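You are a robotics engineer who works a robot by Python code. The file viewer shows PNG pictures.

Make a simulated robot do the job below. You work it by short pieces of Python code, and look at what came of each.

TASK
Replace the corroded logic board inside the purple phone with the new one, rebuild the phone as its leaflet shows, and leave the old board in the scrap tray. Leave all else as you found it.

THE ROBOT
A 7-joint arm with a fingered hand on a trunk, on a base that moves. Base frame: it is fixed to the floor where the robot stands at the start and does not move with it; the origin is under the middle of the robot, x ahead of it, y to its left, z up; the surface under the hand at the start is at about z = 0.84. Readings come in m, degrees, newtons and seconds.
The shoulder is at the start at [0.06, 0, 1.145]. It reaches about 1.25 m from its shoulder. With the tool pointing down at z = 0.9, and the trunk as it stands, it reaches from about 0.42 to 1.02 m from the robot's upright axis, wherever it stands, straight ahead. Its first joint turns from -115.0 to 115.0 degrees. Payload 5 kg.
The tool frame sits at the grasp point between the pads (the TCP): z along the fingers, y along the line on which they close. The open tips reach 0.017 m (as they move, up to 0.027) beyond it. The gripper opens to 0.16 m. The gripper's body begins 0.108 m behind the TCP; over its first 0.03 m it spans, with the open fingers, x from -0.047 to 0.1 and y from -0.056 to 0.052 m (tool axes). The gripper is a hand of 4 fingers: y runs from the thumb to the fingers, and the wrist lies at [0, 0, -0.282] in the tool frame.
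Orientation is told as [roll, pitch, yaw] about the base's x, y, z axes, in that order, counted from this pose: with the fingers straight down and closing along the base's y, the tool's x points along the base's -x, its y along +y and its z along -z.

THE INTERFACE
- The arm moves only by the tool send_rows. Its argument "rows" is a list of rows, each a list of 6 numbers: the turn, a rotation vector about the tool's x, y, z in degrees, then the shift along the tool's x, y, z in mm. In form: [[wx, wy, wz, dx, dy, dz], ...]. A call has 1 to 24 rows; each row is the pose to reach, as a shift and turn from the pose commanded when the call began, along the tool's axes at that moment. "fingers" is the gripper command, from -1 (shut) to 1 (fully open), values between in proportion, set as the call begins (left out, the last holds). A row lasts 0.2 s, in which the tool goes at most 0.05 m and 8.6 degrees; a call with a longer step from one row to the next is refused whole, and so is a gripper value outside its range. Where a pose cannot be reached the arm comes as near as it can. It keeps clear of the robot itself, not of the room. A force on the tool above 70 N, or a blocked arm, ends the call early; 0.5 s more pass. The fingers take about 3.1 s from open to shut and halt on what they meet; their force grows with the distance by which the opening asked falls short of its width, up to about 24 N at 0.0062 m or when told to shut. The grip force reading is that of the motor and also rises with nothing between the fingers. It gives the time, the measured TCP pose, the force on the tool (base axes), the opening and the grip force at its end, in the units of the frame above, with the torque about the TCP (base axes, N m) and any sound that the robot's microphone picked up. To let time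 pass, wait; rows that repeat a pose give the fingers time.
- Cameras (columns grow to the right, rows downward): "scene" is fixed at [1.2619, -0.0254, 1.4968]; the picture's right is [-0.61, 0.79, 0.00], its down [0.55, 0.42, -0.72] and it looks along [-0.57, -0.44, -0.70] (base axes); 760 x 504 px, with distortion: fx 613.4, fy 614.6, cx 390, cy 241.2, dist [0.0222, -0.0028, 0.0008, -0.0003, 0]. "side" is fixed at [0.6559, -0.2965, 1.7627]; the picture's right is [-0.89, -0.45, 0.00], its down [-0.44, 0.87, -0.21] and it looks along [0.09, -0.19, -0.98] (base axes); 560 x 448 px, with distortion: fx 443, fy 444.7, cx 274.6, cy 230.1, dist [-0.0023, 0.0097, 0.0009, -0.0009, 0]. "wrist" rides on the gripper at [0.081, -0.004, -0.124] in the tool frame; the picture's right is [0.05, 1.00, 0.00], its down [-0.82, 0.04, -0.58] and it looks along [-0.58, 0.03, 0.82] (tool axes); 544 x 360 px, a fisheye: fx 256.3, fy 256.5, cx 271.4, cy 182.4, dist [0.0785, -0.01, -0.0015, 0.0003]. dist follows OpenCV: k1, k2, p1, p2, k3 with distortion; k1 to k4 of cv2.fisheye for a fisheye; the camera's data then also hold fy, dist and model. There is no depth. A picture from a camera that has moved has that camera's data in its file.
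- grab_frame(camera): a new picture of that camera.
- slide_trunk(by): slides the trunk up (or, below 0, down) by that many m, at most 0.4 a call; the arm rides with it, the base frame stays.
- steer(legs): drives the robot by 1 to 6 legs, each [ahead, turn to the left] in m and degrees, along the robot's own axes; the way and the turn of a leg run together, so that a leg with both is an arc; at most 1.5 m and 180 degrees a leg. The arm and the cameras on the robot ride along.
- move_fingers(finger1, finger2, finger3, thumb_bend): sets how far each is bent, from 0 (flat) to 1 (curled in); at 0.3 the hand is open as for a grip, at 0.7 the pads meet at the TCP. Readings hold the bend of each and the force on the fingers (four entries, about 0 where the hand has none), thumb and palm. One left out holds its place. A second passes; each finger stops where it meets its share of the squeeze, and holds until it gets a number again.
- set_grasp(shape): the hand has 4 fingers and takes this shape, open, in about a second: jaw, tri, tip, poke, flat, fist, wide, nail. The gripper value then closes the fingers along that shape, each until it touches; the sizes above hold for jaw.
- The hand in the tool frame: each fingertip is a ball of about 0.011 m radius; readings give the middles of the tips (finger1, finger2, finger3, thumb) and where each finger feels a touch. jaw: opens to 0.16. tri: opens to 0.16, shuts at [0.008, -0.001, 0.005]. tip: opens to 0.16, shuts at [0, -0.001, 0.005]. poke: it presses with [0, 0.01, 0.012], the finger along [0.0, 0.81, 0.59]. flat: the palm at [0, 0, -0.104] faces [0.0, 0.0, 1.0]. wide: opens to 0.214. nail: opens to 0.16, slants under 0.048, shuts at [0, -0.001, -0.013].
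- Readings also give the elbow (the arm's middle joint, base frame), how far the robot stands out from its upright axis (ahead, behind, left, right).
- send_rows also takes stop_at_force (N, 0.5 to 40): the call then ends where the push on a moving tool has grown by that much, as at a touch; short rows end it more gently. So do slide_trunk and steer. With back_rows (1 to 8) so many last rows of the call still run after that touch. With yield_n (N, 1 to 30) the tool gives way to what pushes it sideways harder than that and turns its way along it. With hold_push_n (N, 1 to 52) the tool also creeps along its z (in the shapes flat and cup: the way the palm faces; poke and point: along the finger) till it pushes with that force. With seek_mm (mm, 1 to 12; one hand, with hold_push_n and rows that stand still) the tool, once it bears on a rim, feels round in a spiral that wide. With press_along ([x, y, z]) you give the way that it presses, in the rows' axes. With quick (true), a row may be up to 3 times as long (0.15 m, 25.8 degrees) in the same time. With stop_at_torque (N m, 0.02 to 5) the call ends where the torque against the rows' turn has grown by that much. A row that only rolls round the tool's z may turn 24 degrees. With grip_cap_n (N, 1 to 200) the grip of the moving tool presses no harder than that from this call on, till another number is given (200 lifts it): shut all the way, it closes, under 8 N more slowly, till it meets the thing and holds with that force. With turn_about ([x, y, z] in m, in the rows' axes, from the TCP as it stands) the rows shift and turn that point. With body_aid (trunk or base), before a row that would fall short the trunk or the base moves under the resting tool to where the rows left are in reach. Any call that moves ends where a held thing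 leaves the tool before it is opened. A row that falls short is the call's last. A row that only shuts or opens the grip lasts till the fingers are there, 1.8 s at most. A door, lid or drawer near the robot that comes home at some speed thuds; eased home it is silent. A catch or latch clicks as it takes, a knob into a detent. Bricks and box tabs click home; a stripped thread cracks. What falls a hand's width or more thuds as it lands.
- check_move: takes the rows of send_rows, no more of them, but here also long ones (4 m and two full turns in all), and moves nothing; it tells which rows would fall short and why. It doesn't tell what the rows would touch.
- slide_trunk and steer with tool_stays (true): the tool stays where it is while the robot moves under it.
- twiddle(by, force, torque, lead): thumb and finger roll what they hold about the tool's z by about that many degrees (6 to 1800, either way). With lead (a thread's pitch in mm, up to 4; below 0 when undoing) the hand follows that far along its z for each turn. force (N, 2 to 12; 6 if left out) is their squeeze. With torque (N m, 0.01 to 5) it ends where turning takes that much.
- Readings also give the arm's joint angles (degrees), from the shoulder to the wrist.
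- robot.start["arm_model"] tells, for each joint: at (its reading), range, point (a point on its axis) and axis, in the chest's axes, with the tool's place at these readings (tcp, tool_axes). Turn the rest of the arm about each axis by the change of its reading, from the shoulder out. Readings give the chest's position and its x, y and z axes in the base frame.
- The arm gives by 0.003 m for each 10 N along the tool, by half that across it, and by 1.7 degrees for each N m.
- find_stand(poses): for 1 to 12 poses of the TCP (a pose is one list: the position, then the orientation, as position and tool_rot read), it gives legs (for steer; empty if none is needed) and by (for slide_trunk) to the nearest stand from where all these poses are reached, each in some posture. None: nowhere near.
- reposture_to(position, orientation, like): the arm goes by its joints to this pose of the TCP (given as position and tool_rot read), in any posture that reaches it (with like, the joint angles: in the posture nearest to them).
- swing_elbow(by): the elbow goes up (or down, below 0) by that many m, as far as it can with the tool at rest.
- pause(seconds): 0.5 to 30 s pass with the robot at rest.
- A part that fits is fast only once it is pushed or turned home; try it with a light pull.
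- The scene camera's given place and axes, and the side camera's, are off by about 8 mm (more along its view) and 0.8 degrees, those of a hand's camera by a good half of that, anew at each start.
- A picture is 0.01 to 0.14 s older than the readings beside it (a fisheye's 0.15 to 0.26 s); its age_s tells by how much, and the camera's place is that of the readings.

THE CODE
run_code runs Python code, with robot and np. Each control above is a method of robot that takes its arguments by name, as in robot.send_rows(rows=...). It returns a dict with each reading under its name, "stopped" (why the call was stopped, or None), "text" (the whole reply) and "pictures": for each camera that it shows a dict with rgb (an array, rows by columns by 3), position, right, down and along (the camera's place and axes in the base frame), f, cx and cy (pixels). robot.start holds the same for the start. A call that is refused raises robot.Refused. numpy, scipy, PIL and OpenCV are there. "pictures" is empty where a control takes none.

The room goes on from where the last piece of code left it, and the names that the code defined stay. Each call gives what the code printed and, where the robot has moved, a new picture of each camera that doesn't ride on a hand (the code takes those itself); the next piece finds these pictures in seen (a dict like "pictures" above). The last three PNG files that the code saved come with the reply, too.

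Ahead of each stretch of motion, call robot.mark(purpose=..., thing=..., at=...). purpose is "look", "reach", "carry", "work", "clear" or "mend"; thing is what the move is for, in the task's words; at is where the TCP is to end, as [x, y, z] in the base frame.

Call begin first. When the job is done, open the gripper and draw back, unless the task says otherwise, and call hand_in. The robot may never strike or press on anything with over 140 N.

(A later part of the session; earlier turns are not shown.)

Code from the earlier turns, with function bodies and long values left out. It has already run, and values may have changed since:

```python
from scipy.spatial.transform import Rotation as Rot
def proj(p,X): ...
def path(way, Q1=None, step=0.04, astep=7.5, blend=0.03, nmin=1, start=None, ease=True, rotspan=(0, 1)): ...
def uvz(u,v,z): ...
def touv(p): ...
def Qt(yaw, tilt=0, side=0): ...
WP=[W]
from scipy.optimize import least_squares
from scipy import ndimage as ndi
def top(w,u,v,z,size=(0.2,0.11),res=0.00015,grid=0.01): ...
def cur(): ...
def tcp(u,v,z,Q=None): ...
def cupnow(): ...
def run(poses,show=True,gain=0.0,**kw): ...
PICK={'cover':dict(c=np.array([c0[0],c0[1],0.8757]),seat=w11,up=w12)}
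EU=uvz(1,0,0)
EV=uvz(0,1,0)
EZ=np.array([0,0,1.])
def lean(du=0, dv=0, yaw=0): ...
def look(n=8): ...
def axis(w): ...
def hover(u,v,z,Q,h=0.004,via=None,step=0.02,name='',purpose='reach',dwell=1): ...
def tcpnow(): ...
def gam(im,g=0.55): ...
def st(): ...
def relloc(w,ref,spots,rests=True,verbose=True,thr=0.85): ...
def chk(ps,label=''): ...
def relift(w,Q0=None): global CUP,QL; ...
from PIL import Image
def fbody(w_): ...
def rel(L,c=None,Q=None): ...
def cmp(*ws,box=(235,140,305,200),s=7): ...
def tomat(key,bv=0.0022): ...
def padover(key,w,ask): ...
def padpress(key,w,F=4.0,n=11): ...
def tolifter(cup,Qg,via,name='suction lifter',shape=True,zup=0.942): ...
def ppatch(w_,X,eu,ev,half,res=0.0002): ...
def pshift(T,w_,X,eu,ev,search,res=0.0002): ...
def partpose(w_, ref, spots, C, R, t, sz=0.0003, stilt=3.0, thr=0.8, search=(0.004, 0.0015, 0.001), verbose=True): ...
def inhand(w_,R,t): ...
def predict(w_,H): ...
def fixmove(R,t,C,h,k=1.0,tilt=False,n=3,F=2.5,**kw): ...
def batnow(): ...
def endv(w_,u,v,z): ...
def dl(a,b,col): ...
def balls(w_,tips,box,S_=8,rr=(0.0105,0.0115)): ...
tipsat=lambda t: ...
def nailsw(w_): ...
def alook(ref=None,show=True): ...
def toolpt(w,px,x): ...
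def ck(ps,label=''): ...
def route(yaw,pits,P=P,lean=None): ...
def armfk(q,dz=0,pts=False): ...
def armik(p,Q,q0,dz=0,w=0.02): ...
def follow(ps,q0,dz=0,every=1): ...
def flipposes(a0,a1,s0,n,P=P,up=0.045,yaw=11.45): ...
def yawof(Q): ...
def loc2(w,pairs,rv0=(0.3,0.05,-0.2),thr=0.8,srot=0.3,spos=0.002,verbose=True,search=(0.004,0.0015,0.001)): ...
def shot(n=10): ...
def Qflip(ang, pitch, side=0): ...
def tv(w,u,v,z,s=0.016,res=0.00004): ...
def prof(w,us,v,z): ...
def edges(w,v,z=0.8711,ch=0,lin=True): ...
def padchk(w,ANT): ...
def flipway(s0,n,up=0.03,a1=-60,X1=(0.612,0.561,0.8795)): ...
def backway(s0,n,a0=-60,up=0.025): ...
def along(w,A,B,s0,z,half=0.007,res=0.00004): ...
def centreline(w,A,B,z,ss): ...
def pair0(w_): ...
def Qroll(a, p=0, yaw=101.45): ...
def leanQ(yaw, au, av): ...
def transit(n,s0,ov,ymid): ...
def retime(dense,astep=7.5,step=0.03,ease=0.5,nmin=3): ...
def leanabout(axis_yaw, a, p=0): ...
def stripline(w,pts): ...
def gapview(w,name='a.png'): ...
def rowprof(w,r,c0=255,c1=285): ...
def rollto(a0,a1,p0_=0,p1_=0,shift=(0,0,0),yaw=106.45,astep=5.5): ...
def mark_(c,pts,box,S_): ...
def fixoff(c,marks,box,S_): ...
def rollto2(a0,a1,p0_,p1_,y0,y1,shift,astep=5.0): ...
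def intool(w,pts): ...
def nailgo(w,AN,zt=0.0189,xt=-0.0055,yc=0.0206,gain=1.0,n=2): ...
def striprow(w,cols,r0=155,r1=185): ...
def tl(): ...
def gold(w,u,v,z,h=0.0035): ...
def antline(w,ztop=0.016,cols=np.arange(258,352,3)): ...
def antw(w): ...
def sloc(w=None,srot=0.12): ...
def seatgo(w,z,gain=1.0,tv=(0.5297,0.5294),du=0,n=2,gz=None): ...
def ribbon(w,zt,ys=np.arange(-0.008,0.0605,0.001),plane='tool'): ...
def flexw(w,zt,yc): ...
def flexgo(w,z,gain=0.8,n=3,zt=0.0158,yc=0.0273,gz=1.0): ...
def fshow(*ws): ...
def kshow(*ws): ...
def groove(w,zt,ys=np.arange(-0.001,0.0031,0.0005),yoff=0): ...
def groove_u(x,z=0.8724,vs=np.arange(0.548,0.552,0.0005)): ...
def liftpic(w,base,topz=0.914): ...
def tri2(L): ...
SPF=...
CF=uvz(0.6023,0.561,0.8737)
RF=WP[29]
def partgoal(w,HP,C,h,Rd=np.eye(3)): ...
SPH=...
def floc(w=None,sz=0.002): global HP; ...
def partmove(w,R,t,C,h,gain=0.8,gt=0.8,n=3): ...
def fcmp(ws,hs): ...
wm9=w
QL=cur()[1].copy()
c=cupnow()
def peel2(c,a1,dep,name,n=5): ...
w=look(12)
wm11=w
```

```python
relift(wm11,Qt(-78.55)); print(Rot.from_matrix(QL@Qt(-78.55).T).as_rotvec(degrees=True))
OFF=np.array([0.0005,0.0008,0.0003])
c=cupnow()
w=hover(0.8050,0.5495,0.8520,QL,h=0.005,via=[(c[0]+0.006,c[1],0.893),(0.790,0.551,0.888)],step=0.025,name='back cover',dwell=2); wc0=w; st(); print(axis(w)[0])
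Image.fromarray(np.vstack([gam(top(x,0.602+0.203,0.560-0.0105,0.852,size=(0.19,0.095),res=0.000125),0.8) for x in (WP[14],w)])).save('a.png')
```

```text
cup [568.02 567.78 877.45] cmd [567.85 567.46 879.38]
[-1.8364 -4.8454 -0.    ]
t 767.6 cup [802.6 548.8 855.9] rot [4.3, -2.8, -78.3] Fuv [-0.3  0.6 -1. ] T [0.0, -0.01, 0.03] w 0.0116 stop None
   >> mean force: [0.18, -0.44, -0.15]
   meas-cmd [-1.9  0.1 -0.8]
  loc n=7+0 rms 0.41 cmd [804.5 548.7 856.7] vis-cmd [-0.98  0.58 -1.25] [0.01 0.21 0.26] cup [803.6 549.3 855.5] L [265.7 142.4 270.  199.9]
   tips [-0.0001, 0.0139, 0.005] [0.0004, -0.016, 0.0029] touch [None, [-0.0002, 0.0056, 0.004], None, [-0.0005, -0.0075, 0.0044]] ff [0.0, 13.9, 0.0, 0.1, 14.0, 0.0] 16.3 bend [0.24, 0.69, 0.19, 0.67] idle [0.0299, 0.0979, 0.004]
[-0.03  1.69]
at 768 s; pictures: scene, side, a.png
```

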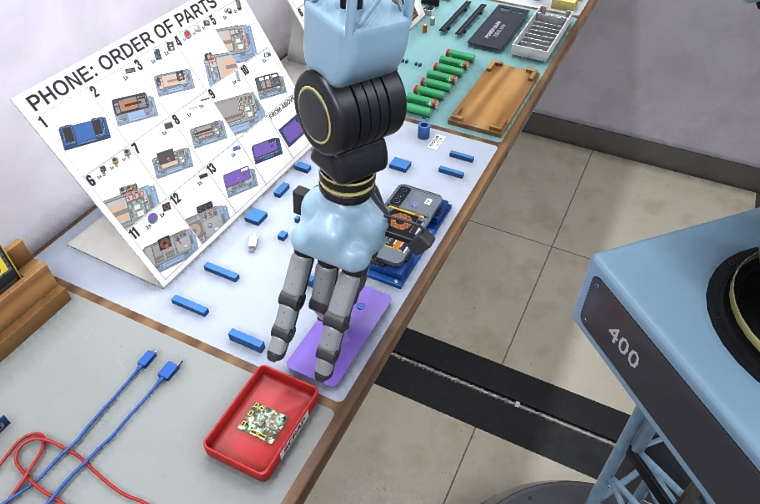

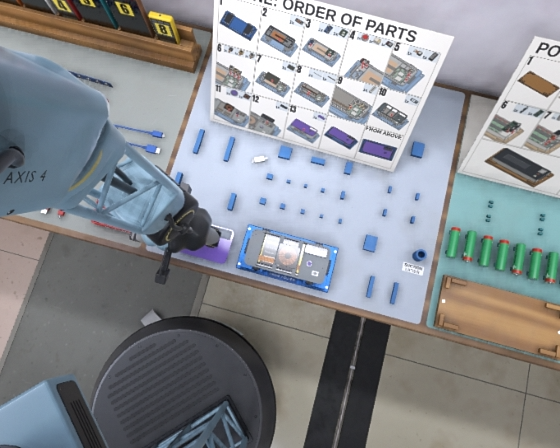

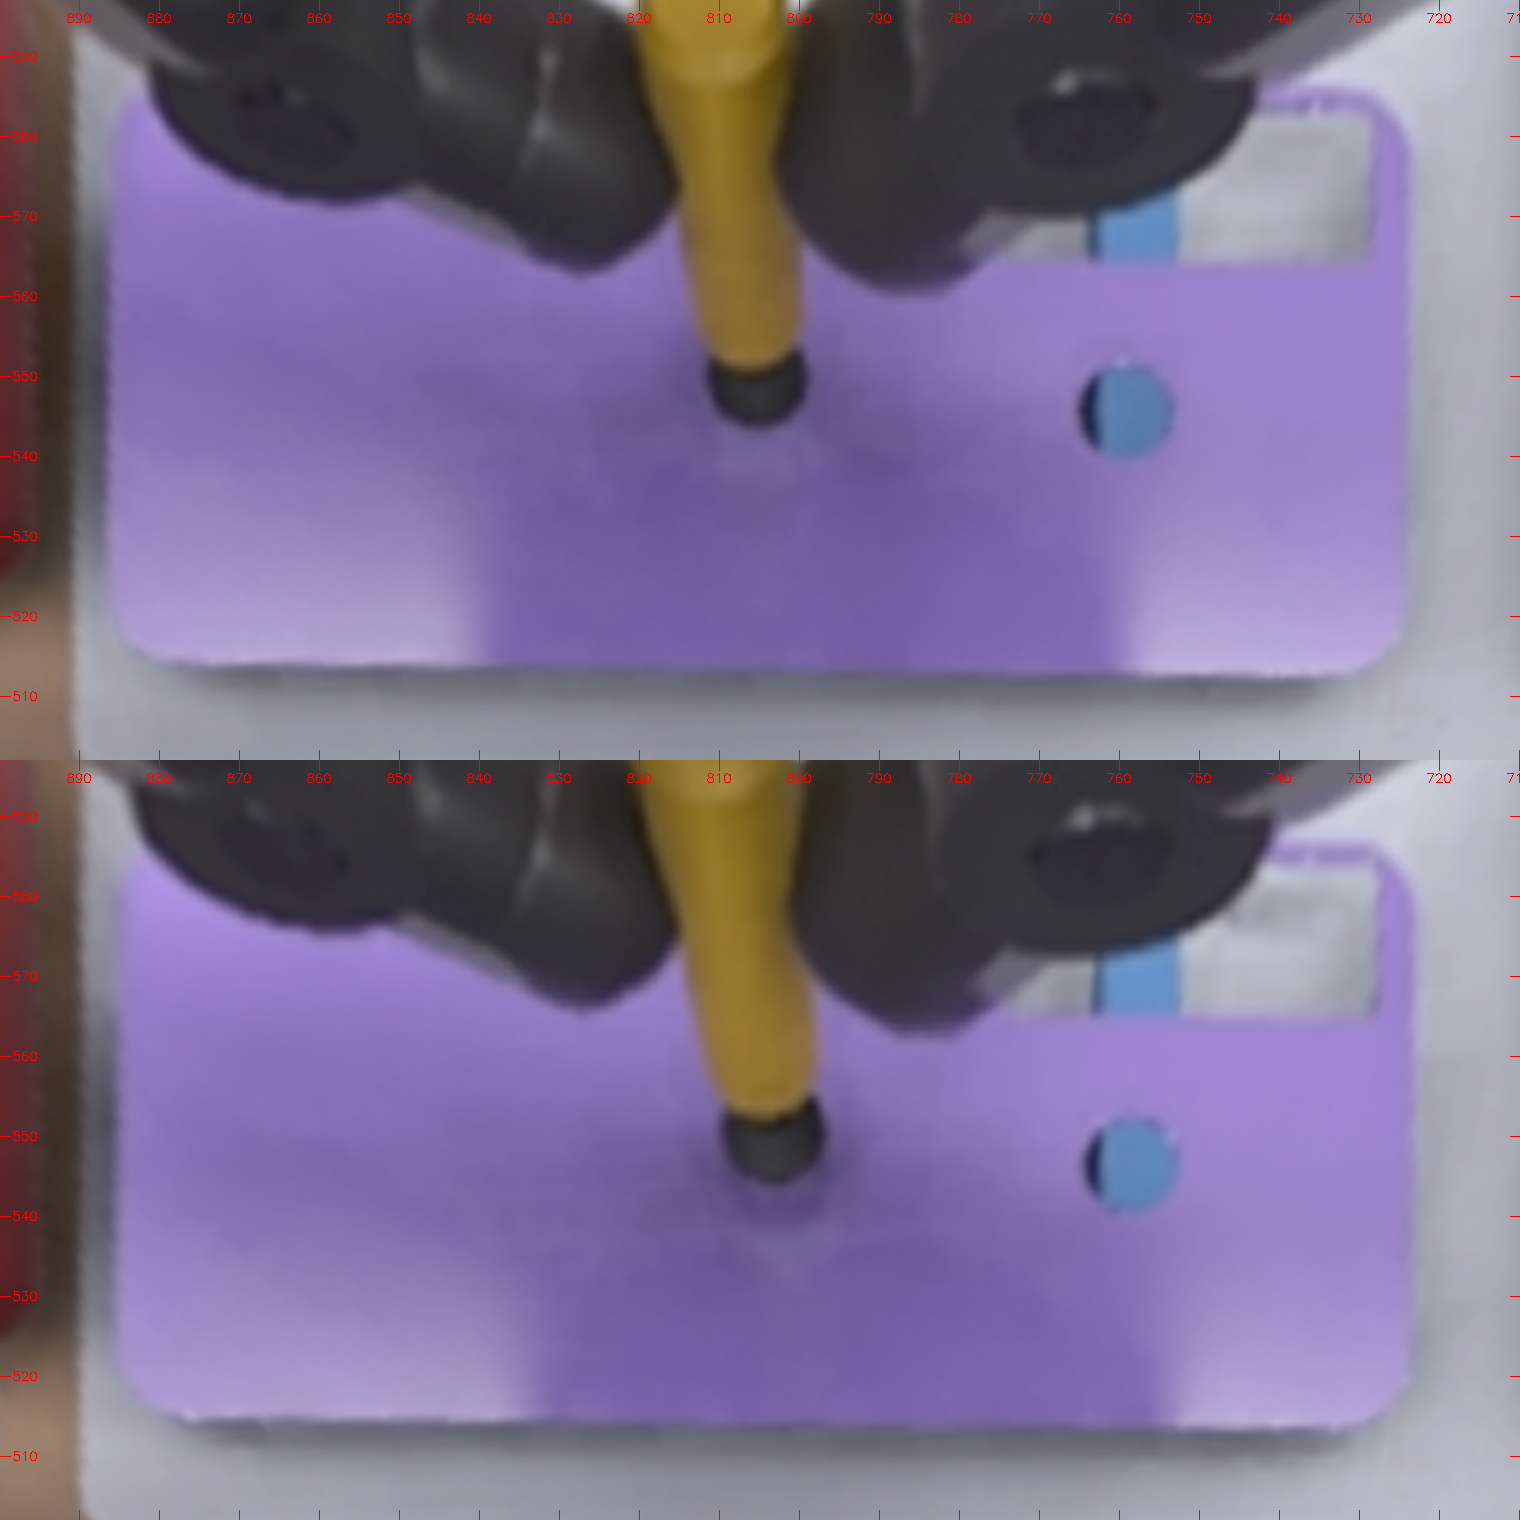

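```python
robot.mark(purpose='reach',thing='back cover',at=list(tcp(0.8055,0.5493,0.852)))
r=run(rel([(0.9,0,-1.0),(1.4,0,-2.0)]+[(1.4,0,-2.0-0.7*k) for k in range(1,9)]),stop_at_force=4.5); st()
w=look(12); wc1=w; print(axis(w)[0])
def purple(w):
    g=w['rgb'].astype(np.float32); return (g[...,0]+g[...,2])/2-g[...,1]
def edge1(Pm,w,X,N,half=0.0035):
    t=np.arange(-half,half+1e-9,0.0001); uv=proj(w,X+t[:,None]*N)
    if (uv[:,0]<3).any() or (uv[:,0]>540).any() or (uv[:,1]<3).any() or (uv[:,1]>356).any(): return None
    p=ndi.map_coordinates(Pm,[uv[:,1],uv[:,0]],order=3); a=p[:10].mean(); b=p[-10:].mean()
    if a<22 or a-b<18 or b>16: return None
    h=(a+b)/2; k=np.nonzero(p<h)[0]
    if not len(k) or k[0]==0: return None
    k=k[0]; return t[k-1]+0.0001*(p[k-1]-h)/(p[k-1]-p[k])
ZC=0.8753; pts=[]
for u in np.arange(0.534,0.673,0.004): pts.append((u,0.5238,0,-1))
for v in np.arange(0.534,0.589,0.004): pts.append((0.6835,v,1,0))
for v in np.arange(0.534,0.572,0.004): pts.append((0.5210,v,-1,0))
for u in np.arange(0.530,0.566,0.003): pts.append((u,0.5752,0,1))
for a in np.radians([20,45,70]):
    pts+=[(0.6745+0.009*np.cos(a),0.5328-0.009*np.sin(a),np.cos(a),-np.sin(a)),(0.530-0.009*np.cos(a),0.5328-0.009*np.sin(a),-np.cos(a),-np.sin(a))]
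RC=dict(WP[10]); relloc(RC,RF,SPH); Pm=purple(RC); EM=[]
for u,v,a,b in pts:
    X=uvz(u,v,ZC); N=a*EU+b*EV
    for it in range(2):
        e=edge1(Pm,RC,X,N)
        if e is None: break
        X=X+e*N
    if e is not None: EM.append((X,N))
print(len(pts),len(EM)); print([tuple((touv(X)[:2]*1000).round(1)) for X,N in EM][::3])
```

```text
t 770.4 cup [805.3 548.8 849.4] rot [4.3, -2.8, -78.3] Fuv [0.1 0.  1.5] T [-0.01, -0.01, -0.01] w 0.0117 stop stopped in row 10: the force on the tool changed by as much as was asked; the commanded pose now lies on the row's line, as far along as the tool got
   >> stopped in row 10: the force on the tool changed by as much as was asked; the commanded pose now lies on the row's line, as far along as the tool got
   tips [-0.0001, 0.0139, 0.005] [0.0004, -0.016, 0.0029] touch [None, [-0.0006, 0.0055, 0.006], None, [0.0003, -0.007, 0.0048]] ff [0.0, 14.2, 0.1, 0.0, 14.3, 0.0] 16.0 bend [0.24, 0.69, 0.19, 0.67] idle [0.0299, 0.0979, 0.004]
  loc n=7+0 rms 0.33 cmd [805.9 548.7 849.4] vis-cmd [-0.5   1.17  0.36] [-0.02  0.1   0.32] cup [805.6 550.  849.8] L [265.8 142.5 270.  200.3]
[-0.22  1.81]
  rel n=6+5 rms 1.67 tcp [601.17 558.41 924.12] vis-cmd [-1.11  0.75  0.22] [ 0.11 -0.08 -0.07]
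77 77
[(np.float64(534.0), np.float64(523.7)), (np.float64(546.0), np.float64(523.6)), (np.float64(558.0), np.float64(523.6)), (np.float64(570.0), np.float64(523.7)), (np.float64(582.0), np.float64(523.8)), (np.float64(594.0), np.float64(523.9)), (np.float64(606.0), np.float64(523.8)), (np.float64(618.0), np.float64(523.8)), (np.float64(630.0), np.float64(523.8)), (np.float64(642.0), np.float64(523.8)), (np.float64(654.0), np.float64(523.5)), (np.float64(666.0), np.float64(523.7)), (np.float64(683.7), np.float64(538.0)), (np.float64(683.7), np.float64(550.0)), (np.float64(683.7), np.float64(562.0)), (np.float64(683.7), np.float64(574.0)), (np.float64(683.4), np.float64(586.0)), (np.float64(520.9), np.float64(542.0)), (np.float64(520.8), np.float64(554.0)), (np.float64(520.8), np.float64(566.0)), (np.float64(533.0), np.float64(575.8)), (np.float64(542.0), np.float64(575.6)), (np.float64(551.0), np.float64(575.7)), (np.float64(560.0), np.float64(575.8)), (np.float64(521.6), np.float64(529.7)), (np.float64(677.5), np.float64(524.5))]
at 770 s; pictures: scene, side
```

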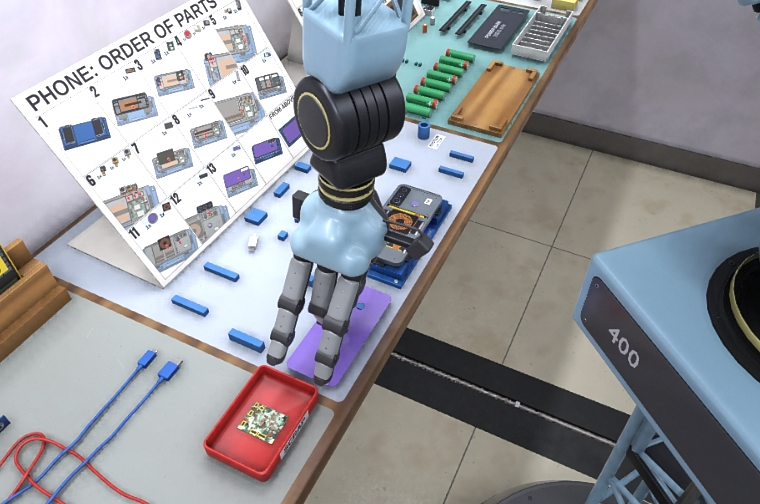

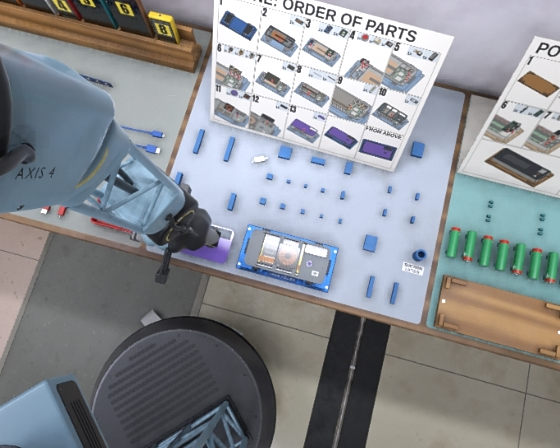

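```python
CC=uvz(0.6023,0.5607,ZC)
def coverpose(w,R,t,sz=0.003,stilt=3.0,verbose=True):
    Pm=purple(w); R0,t0=R.copy(),t.copy()
    for it in range(4):
        obs=[]
        for X,N in EM:
            Y=R@(X-CC)+t; n=R@N; e=edge1(Pm,w,Y,n)
            if e is None: continue
            q=proj(w,Y+e*n)[0]; tg=np.cross(R@EZ,n); d=proj(w,Y+e*n+0.001*tg)[0]-q; d/=np.linalg.norm(d); obs.append((X-CC,q,np.array([-d[1],d[0]])))
        M=np.array([o[0] for o in obs]); U=np.array([o[1] for o in obs]); D=np.array([o[2] for o in obs])
        def f(x):
            Rn=Rot.from_rotvec(x[3:]).as_matrix()@R0; return np.r_[((proj(w,M@Rn.T+t0+x[:3])-U)*D).sum(1)/0.15,x[2]/sz,np.degrees(x[3:5])/stilt]
        s=least_squares(f,np.zeros(6),loss='soft_l1',x_scale=0.001); R=Rot.from_rotvec(s.x[3:]).as_matrix()@R0; t=t0+s.x[:3]
    n=touv(R@EZ); yaw=np.degrees(np.arctan2(np.cross(EU,R@EU)@EZ,EU@R@EU))
    if verbose: print('   cover n=%d rms %.2f'%(len(M),np.sqrt(np.mean(s.fun[:-3]**2))),'off',(touv(t-CC)*1000).round(2),'normal u,v',np.degrees(n[:2]).round(2),'yaw %.2f'%yaw)
    return R,t
for i in (9,11):
    x=dict(WP[i]); relloc(x,RF,SPH); coverpose(x,np.eye(3),CC)
R_,t_=coverpose(wc0,np.eye(3),CC+uvz(0.202,-0.0103,-0.0245))
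R_,t_=coverpose(wc1,R_,t_); HP=inhand(wc1,R_,t_)
robot.mark(purpose='carry',thing='back cover',at=list(tcp(0.6035,0.5605,0.875)))
r=run(rel([(0,0,2),(0,0,6),(0,0,12),(0,0,19),(0,0,19),(0,0,19)])); st()
w=look(12); wc2=w; R_,t_=predict(w,HP); print((touv(t_-CC)*1000).round(1)); R_,t_=coverpose(w,R_,t_)
Image.fromarray(gam(w['rgb'],0.8)).resize((1088,720),Image.LANCZOS).save('b.png')
```

```text
rel n=6+6 rms 1.94 tcp [601.66 557.07 929.83] vis-cmd [ 0.16 -1.17 -0.03] [-0.01 -0.22  0.15]
   cover n=77 rms 0.57 off [ 0.07 -0.19  0.24] normal u,v [ 0.12 -0.02] yaw -0.06
  rel n=6+7 rms 2.88 tcp [601.27 558.6  924.84] vis-cmd [-1.18  0.86 -1.06] [ 0.25  0.23 -0.26]
   cover n=77 rms 0.65 off [-0.07  0.01  0.21] normal u,v [0.08 0.13] yaw -0.08
   cover n=77 rms 0.86 off [202.02  -9.54 -24.32] normal u,v [-0.26  0.22] yaw -0.39
   cover n=77 rms 0.71 off [202.29  -9.77 -23.72] normal u,v [-0.35  0.25] yaw -0.29
t 771.6 cup [805.9 550.1 869.6] rot [4.3, -2.8, -78.3] Fuv [ 1.  -0.1 -0.4] T [0.04, -0.02, 0.02] w 0.0116 stop None
   >> mean force: [-0.11, -0.21, -0.52]
   meas-cmd [0.  1.4 1.2]
   tips [-0.0001, 0.0139, 0.005] [0.0004, -0.016, 0.0029] touch [None, [0.0, 0.0063, 0.0049], None, [0.0006, -0.0075, 0.0037]] ff [0.1, 14.0, 0.0, 0.1, 14.1, 0.1] 16.1 bend [0.24, 0.69, 0.19, 0.67] idle [0.0299, 0.0979, 0.004]
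  loc n=8+0 rms 0.33 cmd [805.9 548.7 868.4] vis-cmd [-0.15  1.16  0.64] [-0.06  0.14  0.33] cup [805.7 549.9 869.1] L [265.5 142.4 270.1 200.3]
[202.6  -9.8  -4.4]
   cover n=62 rms 0.83 off [202.96 -10.09  -4.31] normal u,v [0.25 0.81] yaw -0.51
at 772 s; pictures: scene, side, b.png
```

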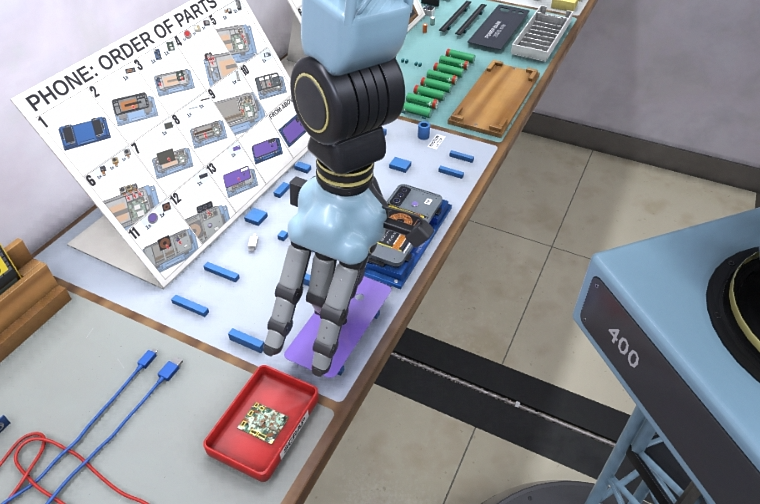

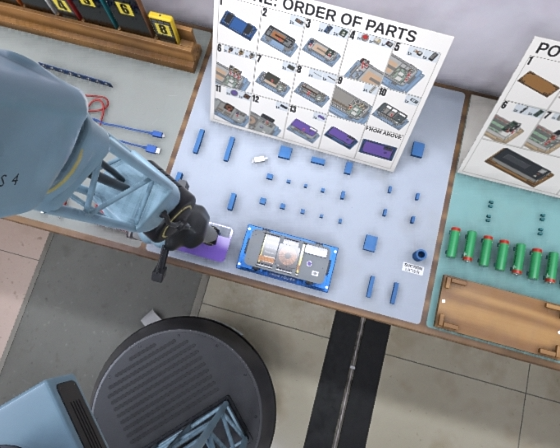

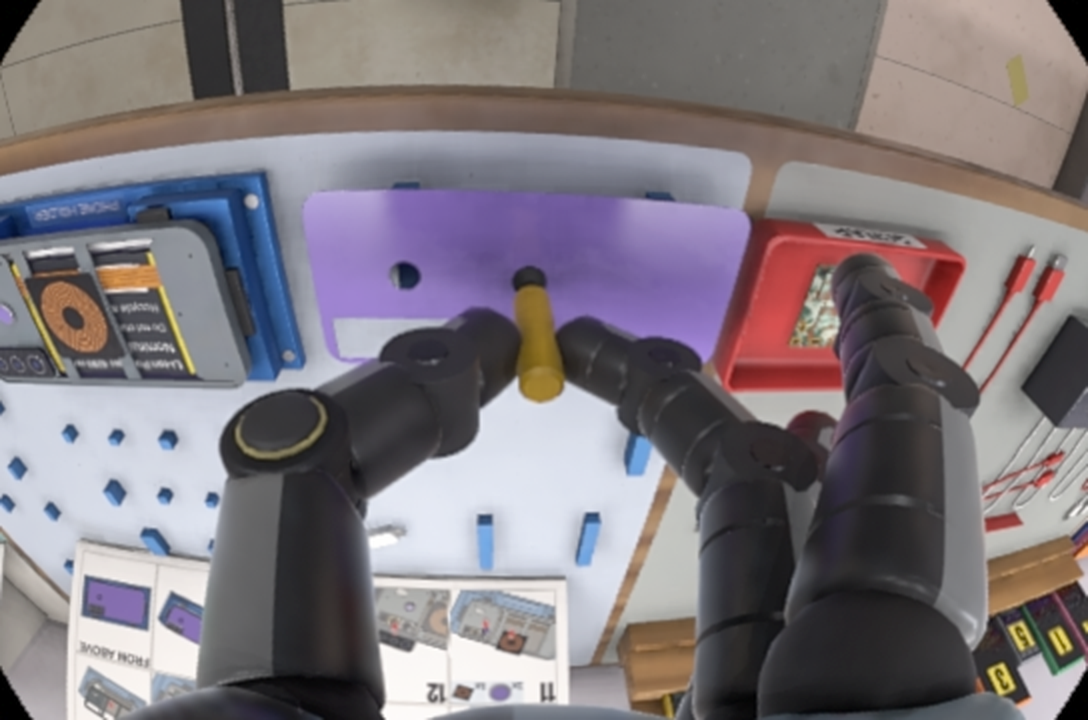

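```python
Rp,tp_=predict(wc2,HP); Rl=Rot.from_euler('z',np.arctan2(np.cross(EU,Rp@EU)@EZ,EU@Rp@EU)).as_matrix(); HP=inhand(wc2,Rl,tp_)
pg,Qg=partgoal(wc2,HP,CC,0.006); gq=touv(pg); print(gq,Rot.from_matrix(Qg@cur()[1].T).as_rotvec(degrees=True))
c=tcpnow()
ps=path([uvz(c[0]-0.003,c[1],0.943),uvz(gq[0]+0.006,gq[1],0.943),pg+uvz(0.0003,0,0)],Qg,step=0.022,blend=0.018,rotspan=(0,0.6)); print(len(ps)); chk(ps)
r=run(ps+ps[-1:]*2); st()
def cloc(w=None):
    w=w or look(14); relloc(w,RC,SPH); R,t=predict(w,HP); R,t=coverpose(w,R,t); return w,R,t
w,R_,t_=cloc(); wc3=w
def ccmp(ws,hs):
    Image.fromarray(np.vstack([gam(top(x,0.602,0.555,ZC+h,size=(0.19,0.085),res=0.000125),0.8) for x,h in zip(ws,hs)])).save('a.png')
ccmp([RC,w],[0,touv(t_-CC)[2]])
```

```text
[0.6024 0.5564 0.927 ] [-0.      0.      0.2774]
17
 every row is in reach
t 775.5 cup [603.7 557.3 879.7] rot [4.3, -2.8, -78.3] Fuv [-0.2  0.6 -0.7] T [0.02, 0.01, -0.03] w 0.0116 stop None
   >> mean force: [-0.3, 0.2, -0.6]
   meas-cmd [ 0.2 -1.2  0.9]
   tips [-0.0001, 0.0139, 0.005] [0.0004, -0.016, 0.0029] touch [None, [-0.0003, 0.0057, 0.0044], None, [-0.0004, -0.0067, 0.0033]] ff [0.0, 14.1, 0.0, 0.0, 14.1, 0.0] 15.9 bend [0.24, 0.69, 0.19, 0.67] idle [0.0299, 0.0979, 0.004]
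  loc n=10+0 rms 0.52 cmd [603.5 558.5 878.8] vis-cmd [-0.6   0.81  1.58] [-0.05  0.09  0.01] cup [603.  559.4 880.4] L [265.6 142.4 270.  200.1]
  rel n=10+8 rms 2.10 tcp [601.92 557.24 928.9 ] vis-cmd [-0.82  0.79  1.87] [0.05 0.03 0.08]
   cover n=77 rms 0.80 off [-0.05 -0.68  7.46] normal u,v [0.73 0.05] yaw -0.65
at 776 s; pictures: scene, side, a.png
```

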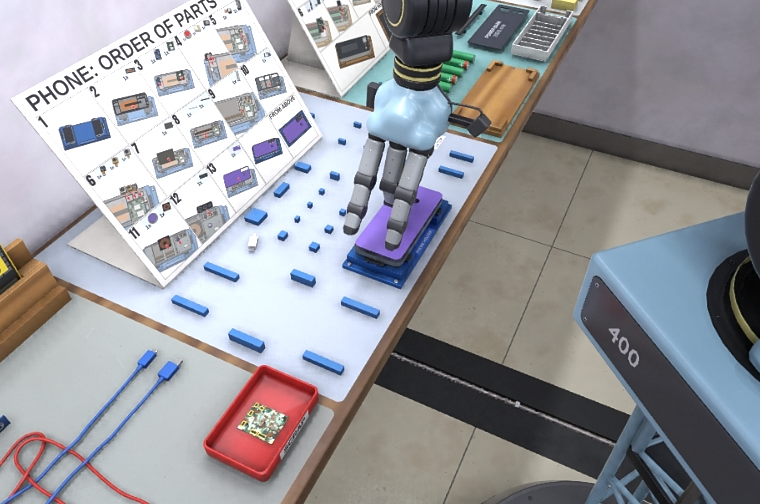

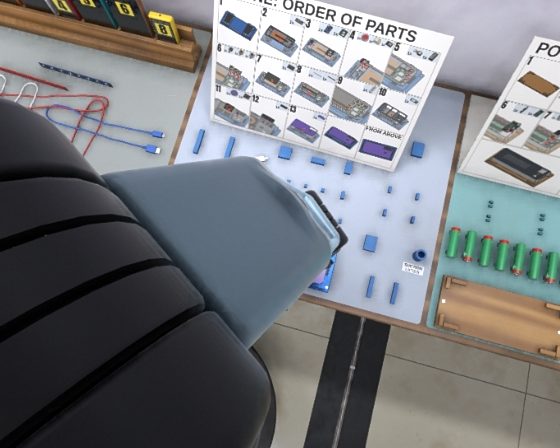

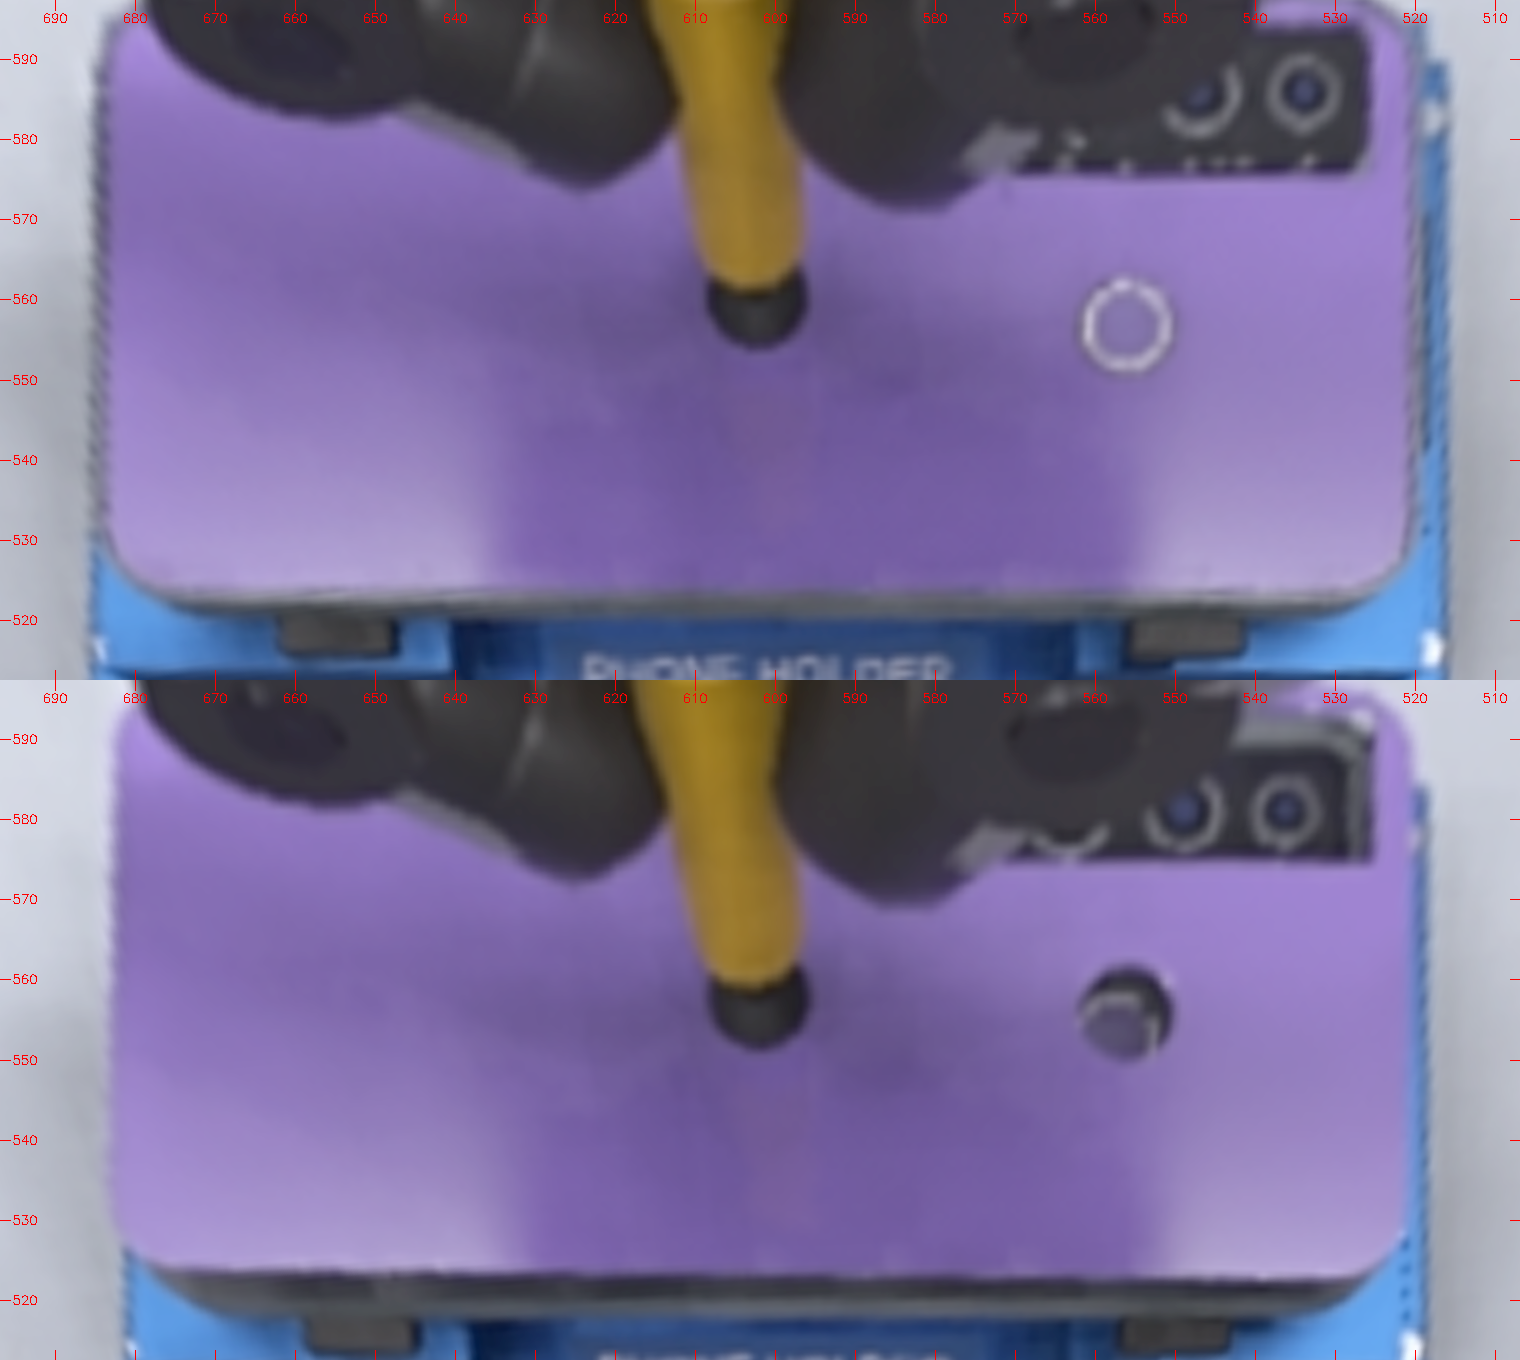

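```python
HP=inhand(w,R_,t_)
r=run(partmove(w,R_,t_,CC,0.003,gain=0.7,gt=0.7),stop_at_force=2.3); st()
w,R_,t_=cloc(); wc4=w; ccmp([RC,w],[0,touv(t_-CC)[2]])
```

```text
move [ 0.04  0.47 -4.46] [ 0.07 -0.51  0.65]
t 776.8 cup [603.6 559.6 874.6] rot [4.9, -3.1, -77.9] Fuv [ 0.2 -0.6 -0.6] T [0.0, -0.01, 0.02] w 0.0116 stop None
   >> mean force: [-0.44, 0.05, -0.41]
   meas-cmd [0.  0.4 0.2]
   tips [-0.0001, 0.0139, 0.005] [0.0004, -0.016, 0.0029] touch [None, [0.0008, 0.0062, 0.0054], None, [-0.0006, -0.0072, 0.004]] ff [0.0, 14.0, 0.0, 0.0, 14.3, 0.0] 16.2 bend [0.24, 0.69, 0.19, 0.67] idle [0.0299, 0.0979, 0.004]
  loc n=10+0 rms 0.47 cmd [603.6 558.9 874.4] vis-cmd [0.21 0.84 0.98] [-0.21 -0.07 -0.17] cup [603.7 559.8 875.4] L [265.4 142.3 270.2 200.1]
  rel n=10+7 rms 0.53 tcp [602.39 557.51 923.83] vis-cmd [0.05 0.61 1.26] [-0.12 -0.1  -0.11]
   cover n=77 rms 0.85 off [ 0.77 -0.11  2.  ] normal u,v [ 0.25 -0.16] yaw -0.14
at 777 s; pictures: scene, side, a.png
```

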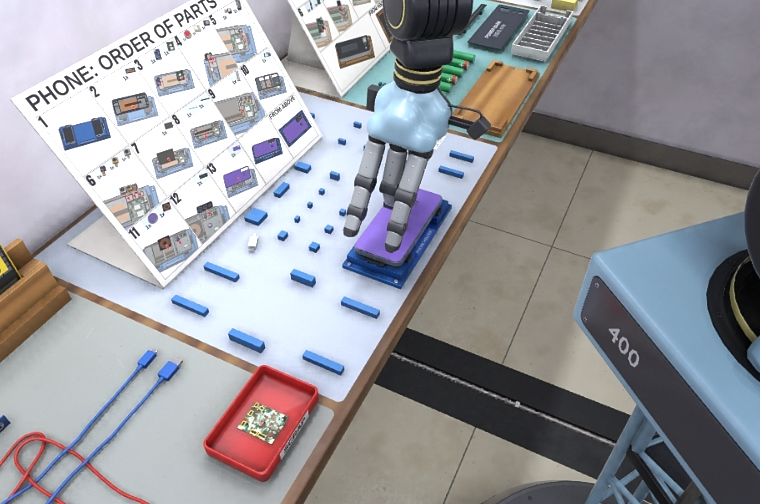

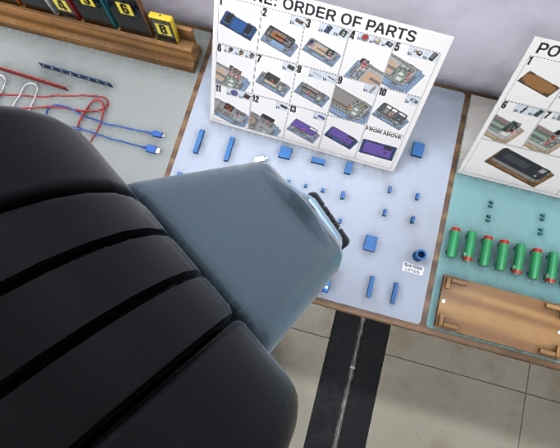

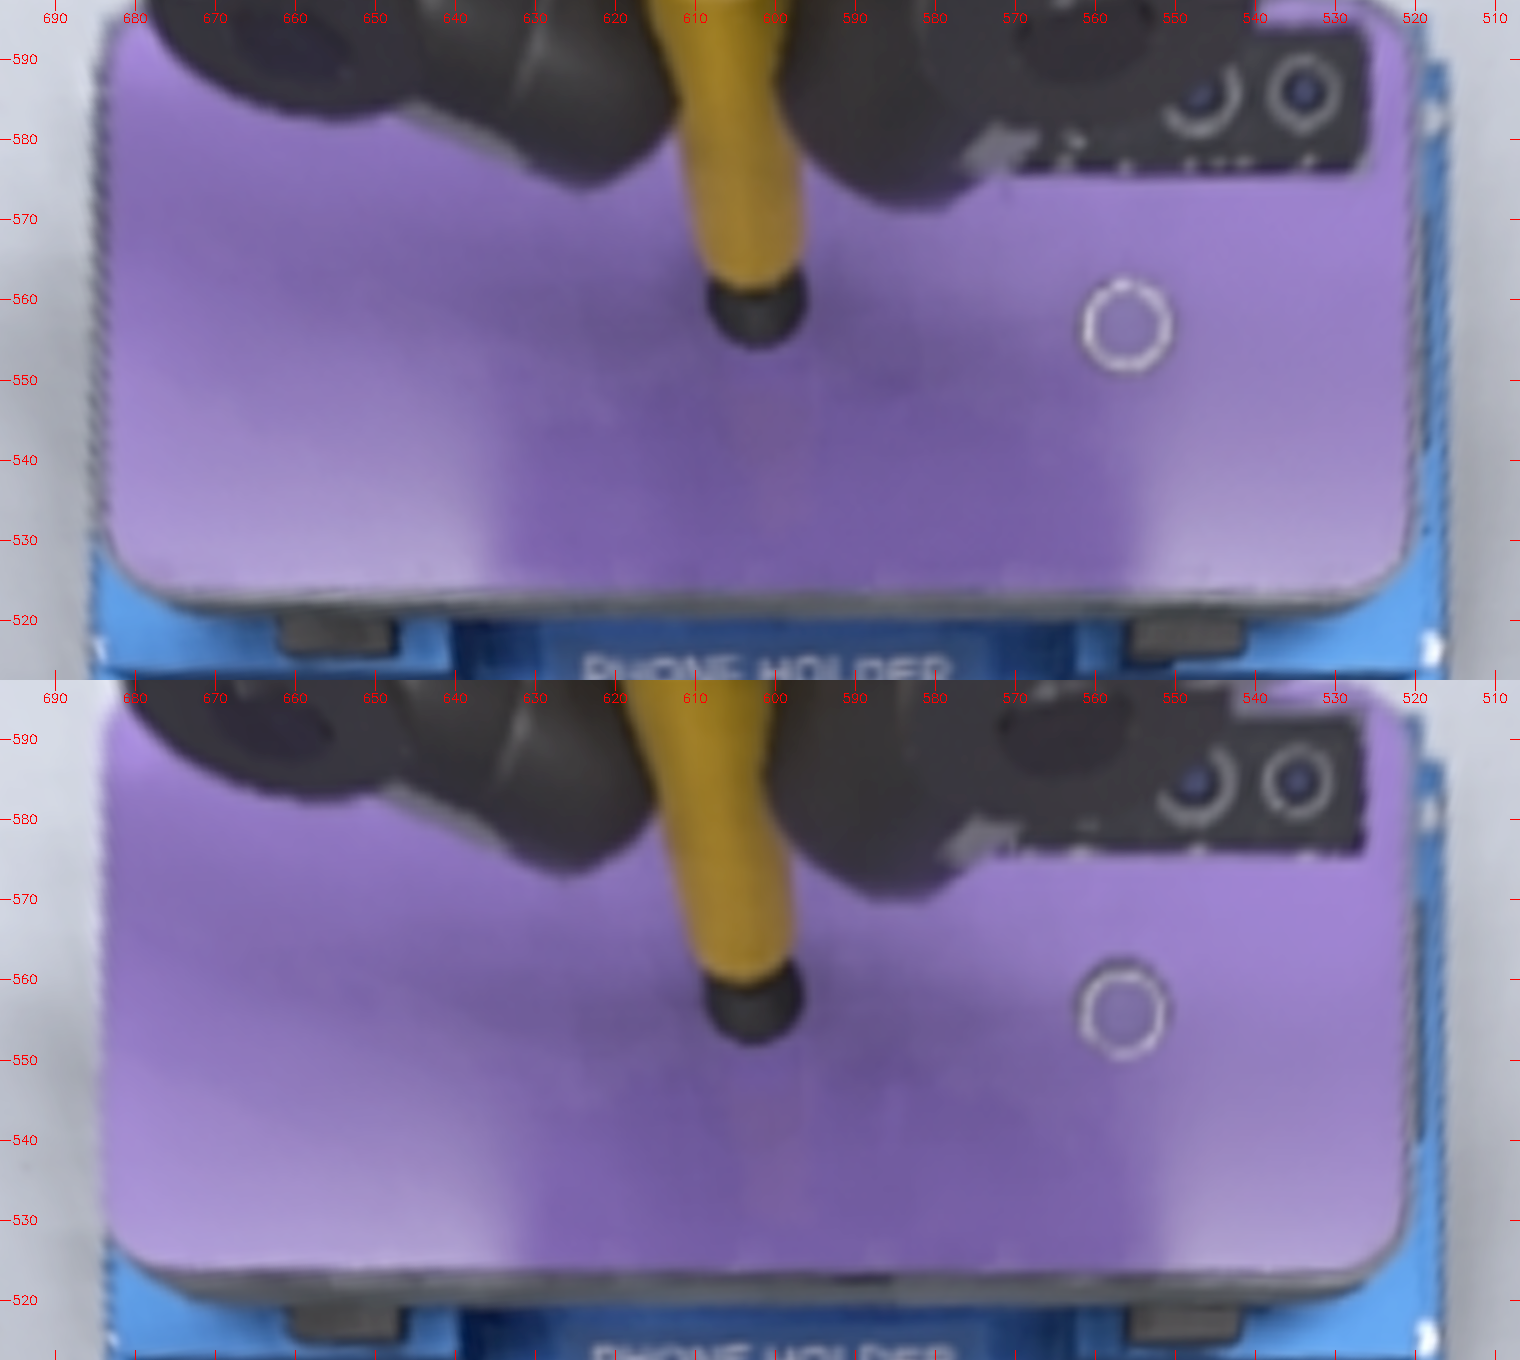

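```python
robot.mark(purpose='work',thing='back cover',at=list(tcp(0.6032,0.5595,0.873,cur()[1])))
r=run(rel([(-0.35,0.05,-0.1),(-0.5,0.05,-0.5),(-0.5,0.05,-1.0),(-0.5,0.05,-1.0),(-0.5,0.05,-1.0)]),stop_at_force=3.0); st()
w,R_,t_=cloc(); wc5=w; ccmp([RC,w],[0,touv(t_-CC)[2]])
```

```text
t 778.0 cup [605.2 558.4 875. ] rot [4.9, -3.1, -77.9] Fuv [-0.3  0.3  0.6] T [0.01, 0.04, 0.0] w 0.0116 stop None
   >> mean force: [0.02, -0.09, 1.15]
   meas-cmd [ 2.1 -0.9  1.6]
   tips [-0.0001, 0.0139, 0.005] [0.0004, -0.016, 0.0029] touch [None, [0.0001, 0.0065, 0.0054], None, [-0.0005, -0.0068, 0.0045]] ff [0.1, 14.1, 0.0, 0.0, 14.3, 0.0] 16.3 bend [0.24, 0.69, 0.19, 0.67] idle [0.0299, 0.0979, 0.004]
  loc n=10+0 rms 0.39 cmd [603.1 559.  873.4] vis-cmd [0.61 0.95 1.04] [-0.2  -0.09 -0.14] cup [603.6 559.8 874.4] L [265.4 142.2 270.2 200.3]
  rel n=10+7 rms 0.59 tcp [602.29 557.66 922.89] vis-cmd [0.46 0.7  1.33] [-0.1  -0.12 -0.09]
   cover n=77 rms 0.71 off [ 0.63 -0.15  1.14] normal u,v [0.39 0.16] yaw -0.08
at 778 s; pictures: scene, side, a.png
```

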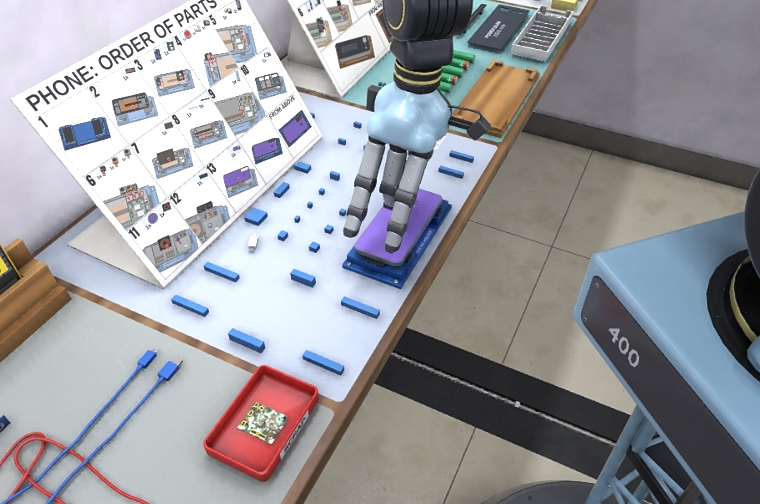

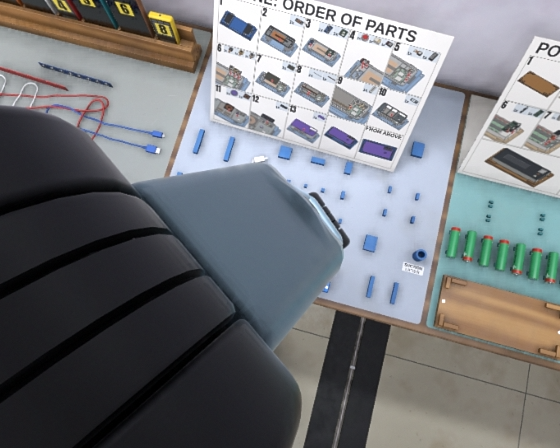

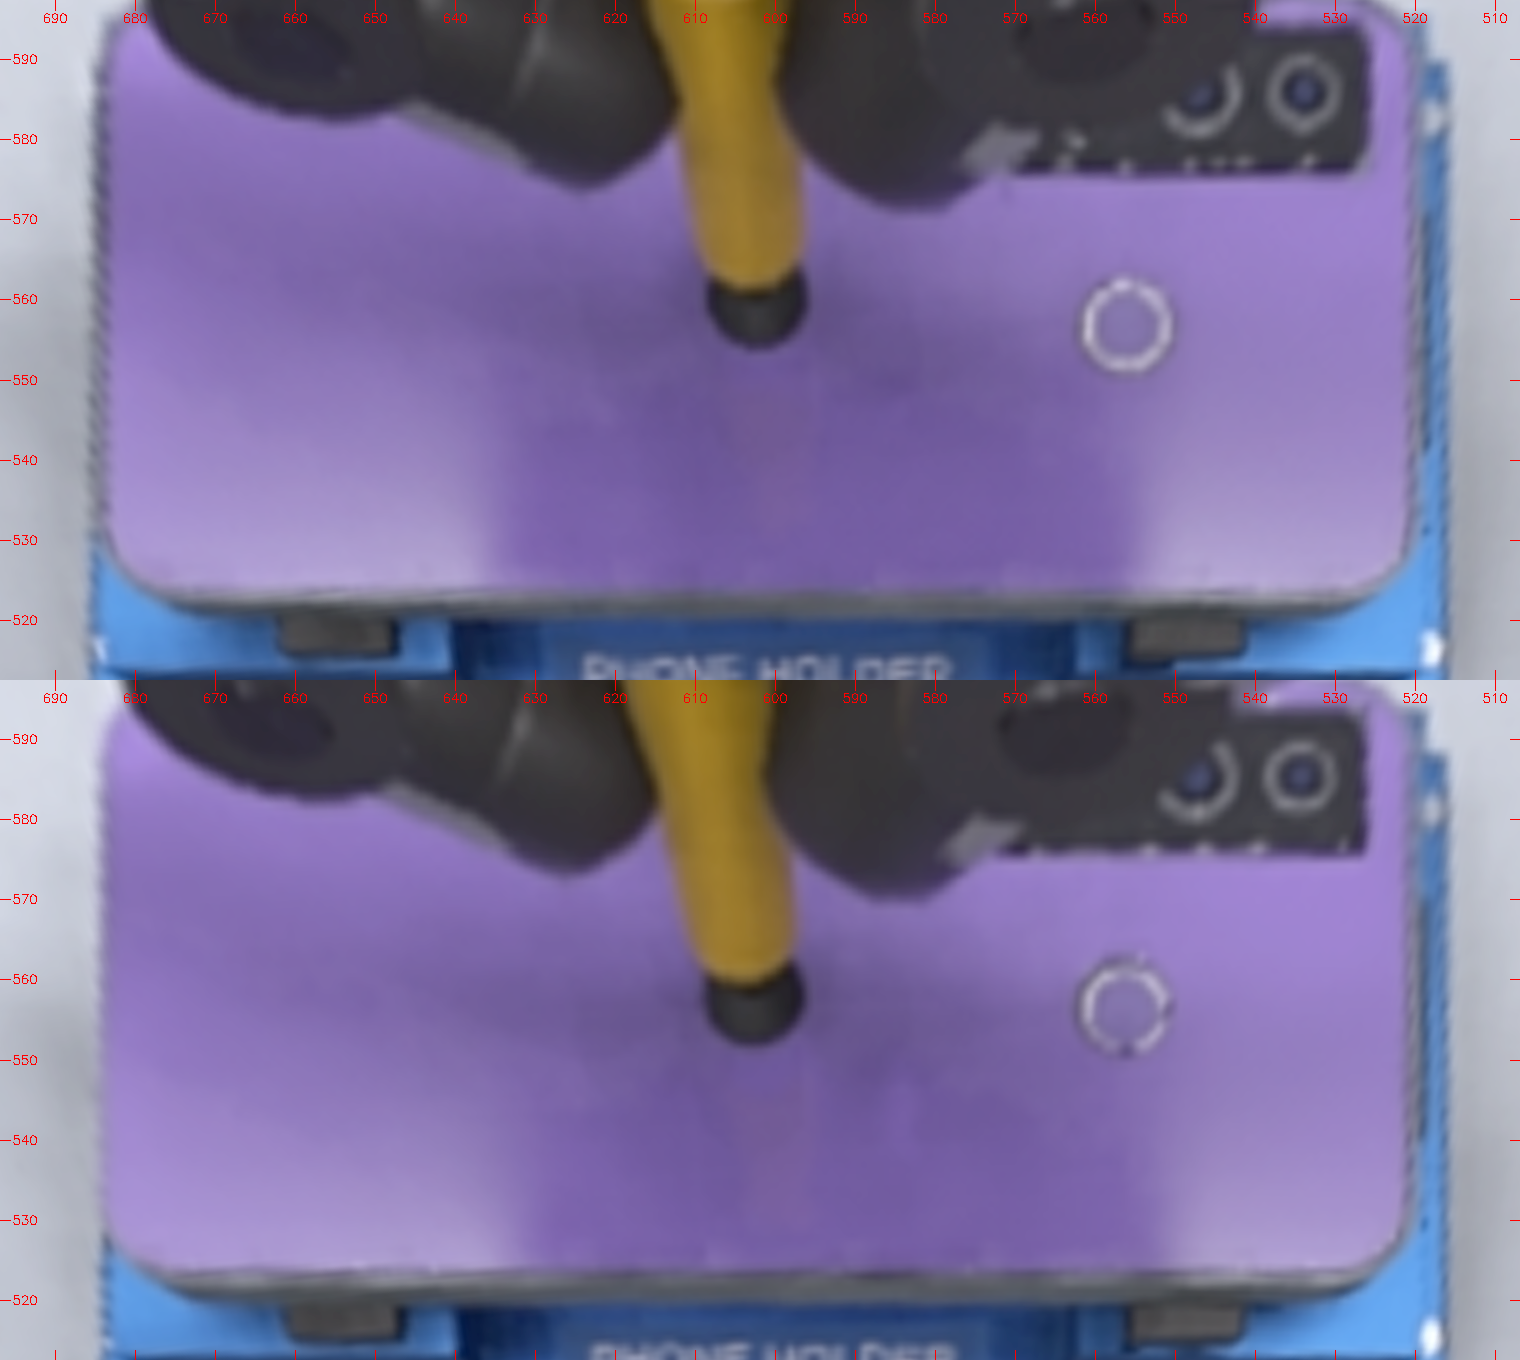

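```python
r=run(rel([(-0.4,0.05,0.1),(-0.7,0.1,0),(-0.7,0.1,-0.6),(-0.7,0.1,-1.2),(-0.7,0.1,-1.8),(-0.7,0.1,-2.4),(-0.7,0.1,-3.0),(-0.7,0.1,-3.0),(-0.7,0.1,-3.0)]),stop_at_force=8.5); st()
w,R_,t_=cloc(); wc6=w; ccmp([RC,w],[0,0])
```

```text
t 780.0 cup [603.1 558.5 873.2] rot [4.9, -3.1, -77.9] Fuv [-0.3  0.9  3. ] T [-0.01, -0.04, 0.0] w 0.0117 stop None
   >> mean force: [0.11, -0.08, 2.49]
   meas-cmd [ 0.8 -1.   1.9]
   tips [-0.0001, 0.0139, 0.005] [0.0004, -0.016, 0.0029] touch [None, [-0.0002, 0.0056, 0.0057], None, [-0.0003, -0.0053, 0.004]] ff [0.0, 14.4, 0.0, 0.0, 14.4, 0.0] 16.5 bend [0.27, 0.69, 0.19, 0.67] idle [0.0306, 0.0947, 0.0039]
  loc n=10+0 rms 0.45 cmd [602.4 559.1 870.4] vis-cmd [0.33 0.85 3.18] [-0.22 -0.07 -0.17] cup [602.8 560.  873.6] L [265.6 142.4 270.5 200.4]
  rel n=10+7 rms 0.68 tcp [601.2  557.46 922.06] vis-cmd [0.07 0.41 3.5 ] [-0.15 -0.14 -0.09]
   cover n=77 rms 0.72 off [-0.46 -0.15  0.48] normal u,v [ 0.37 -0.13] yaw 0.03
at 780 s; pictures: scene, side, a.png
```

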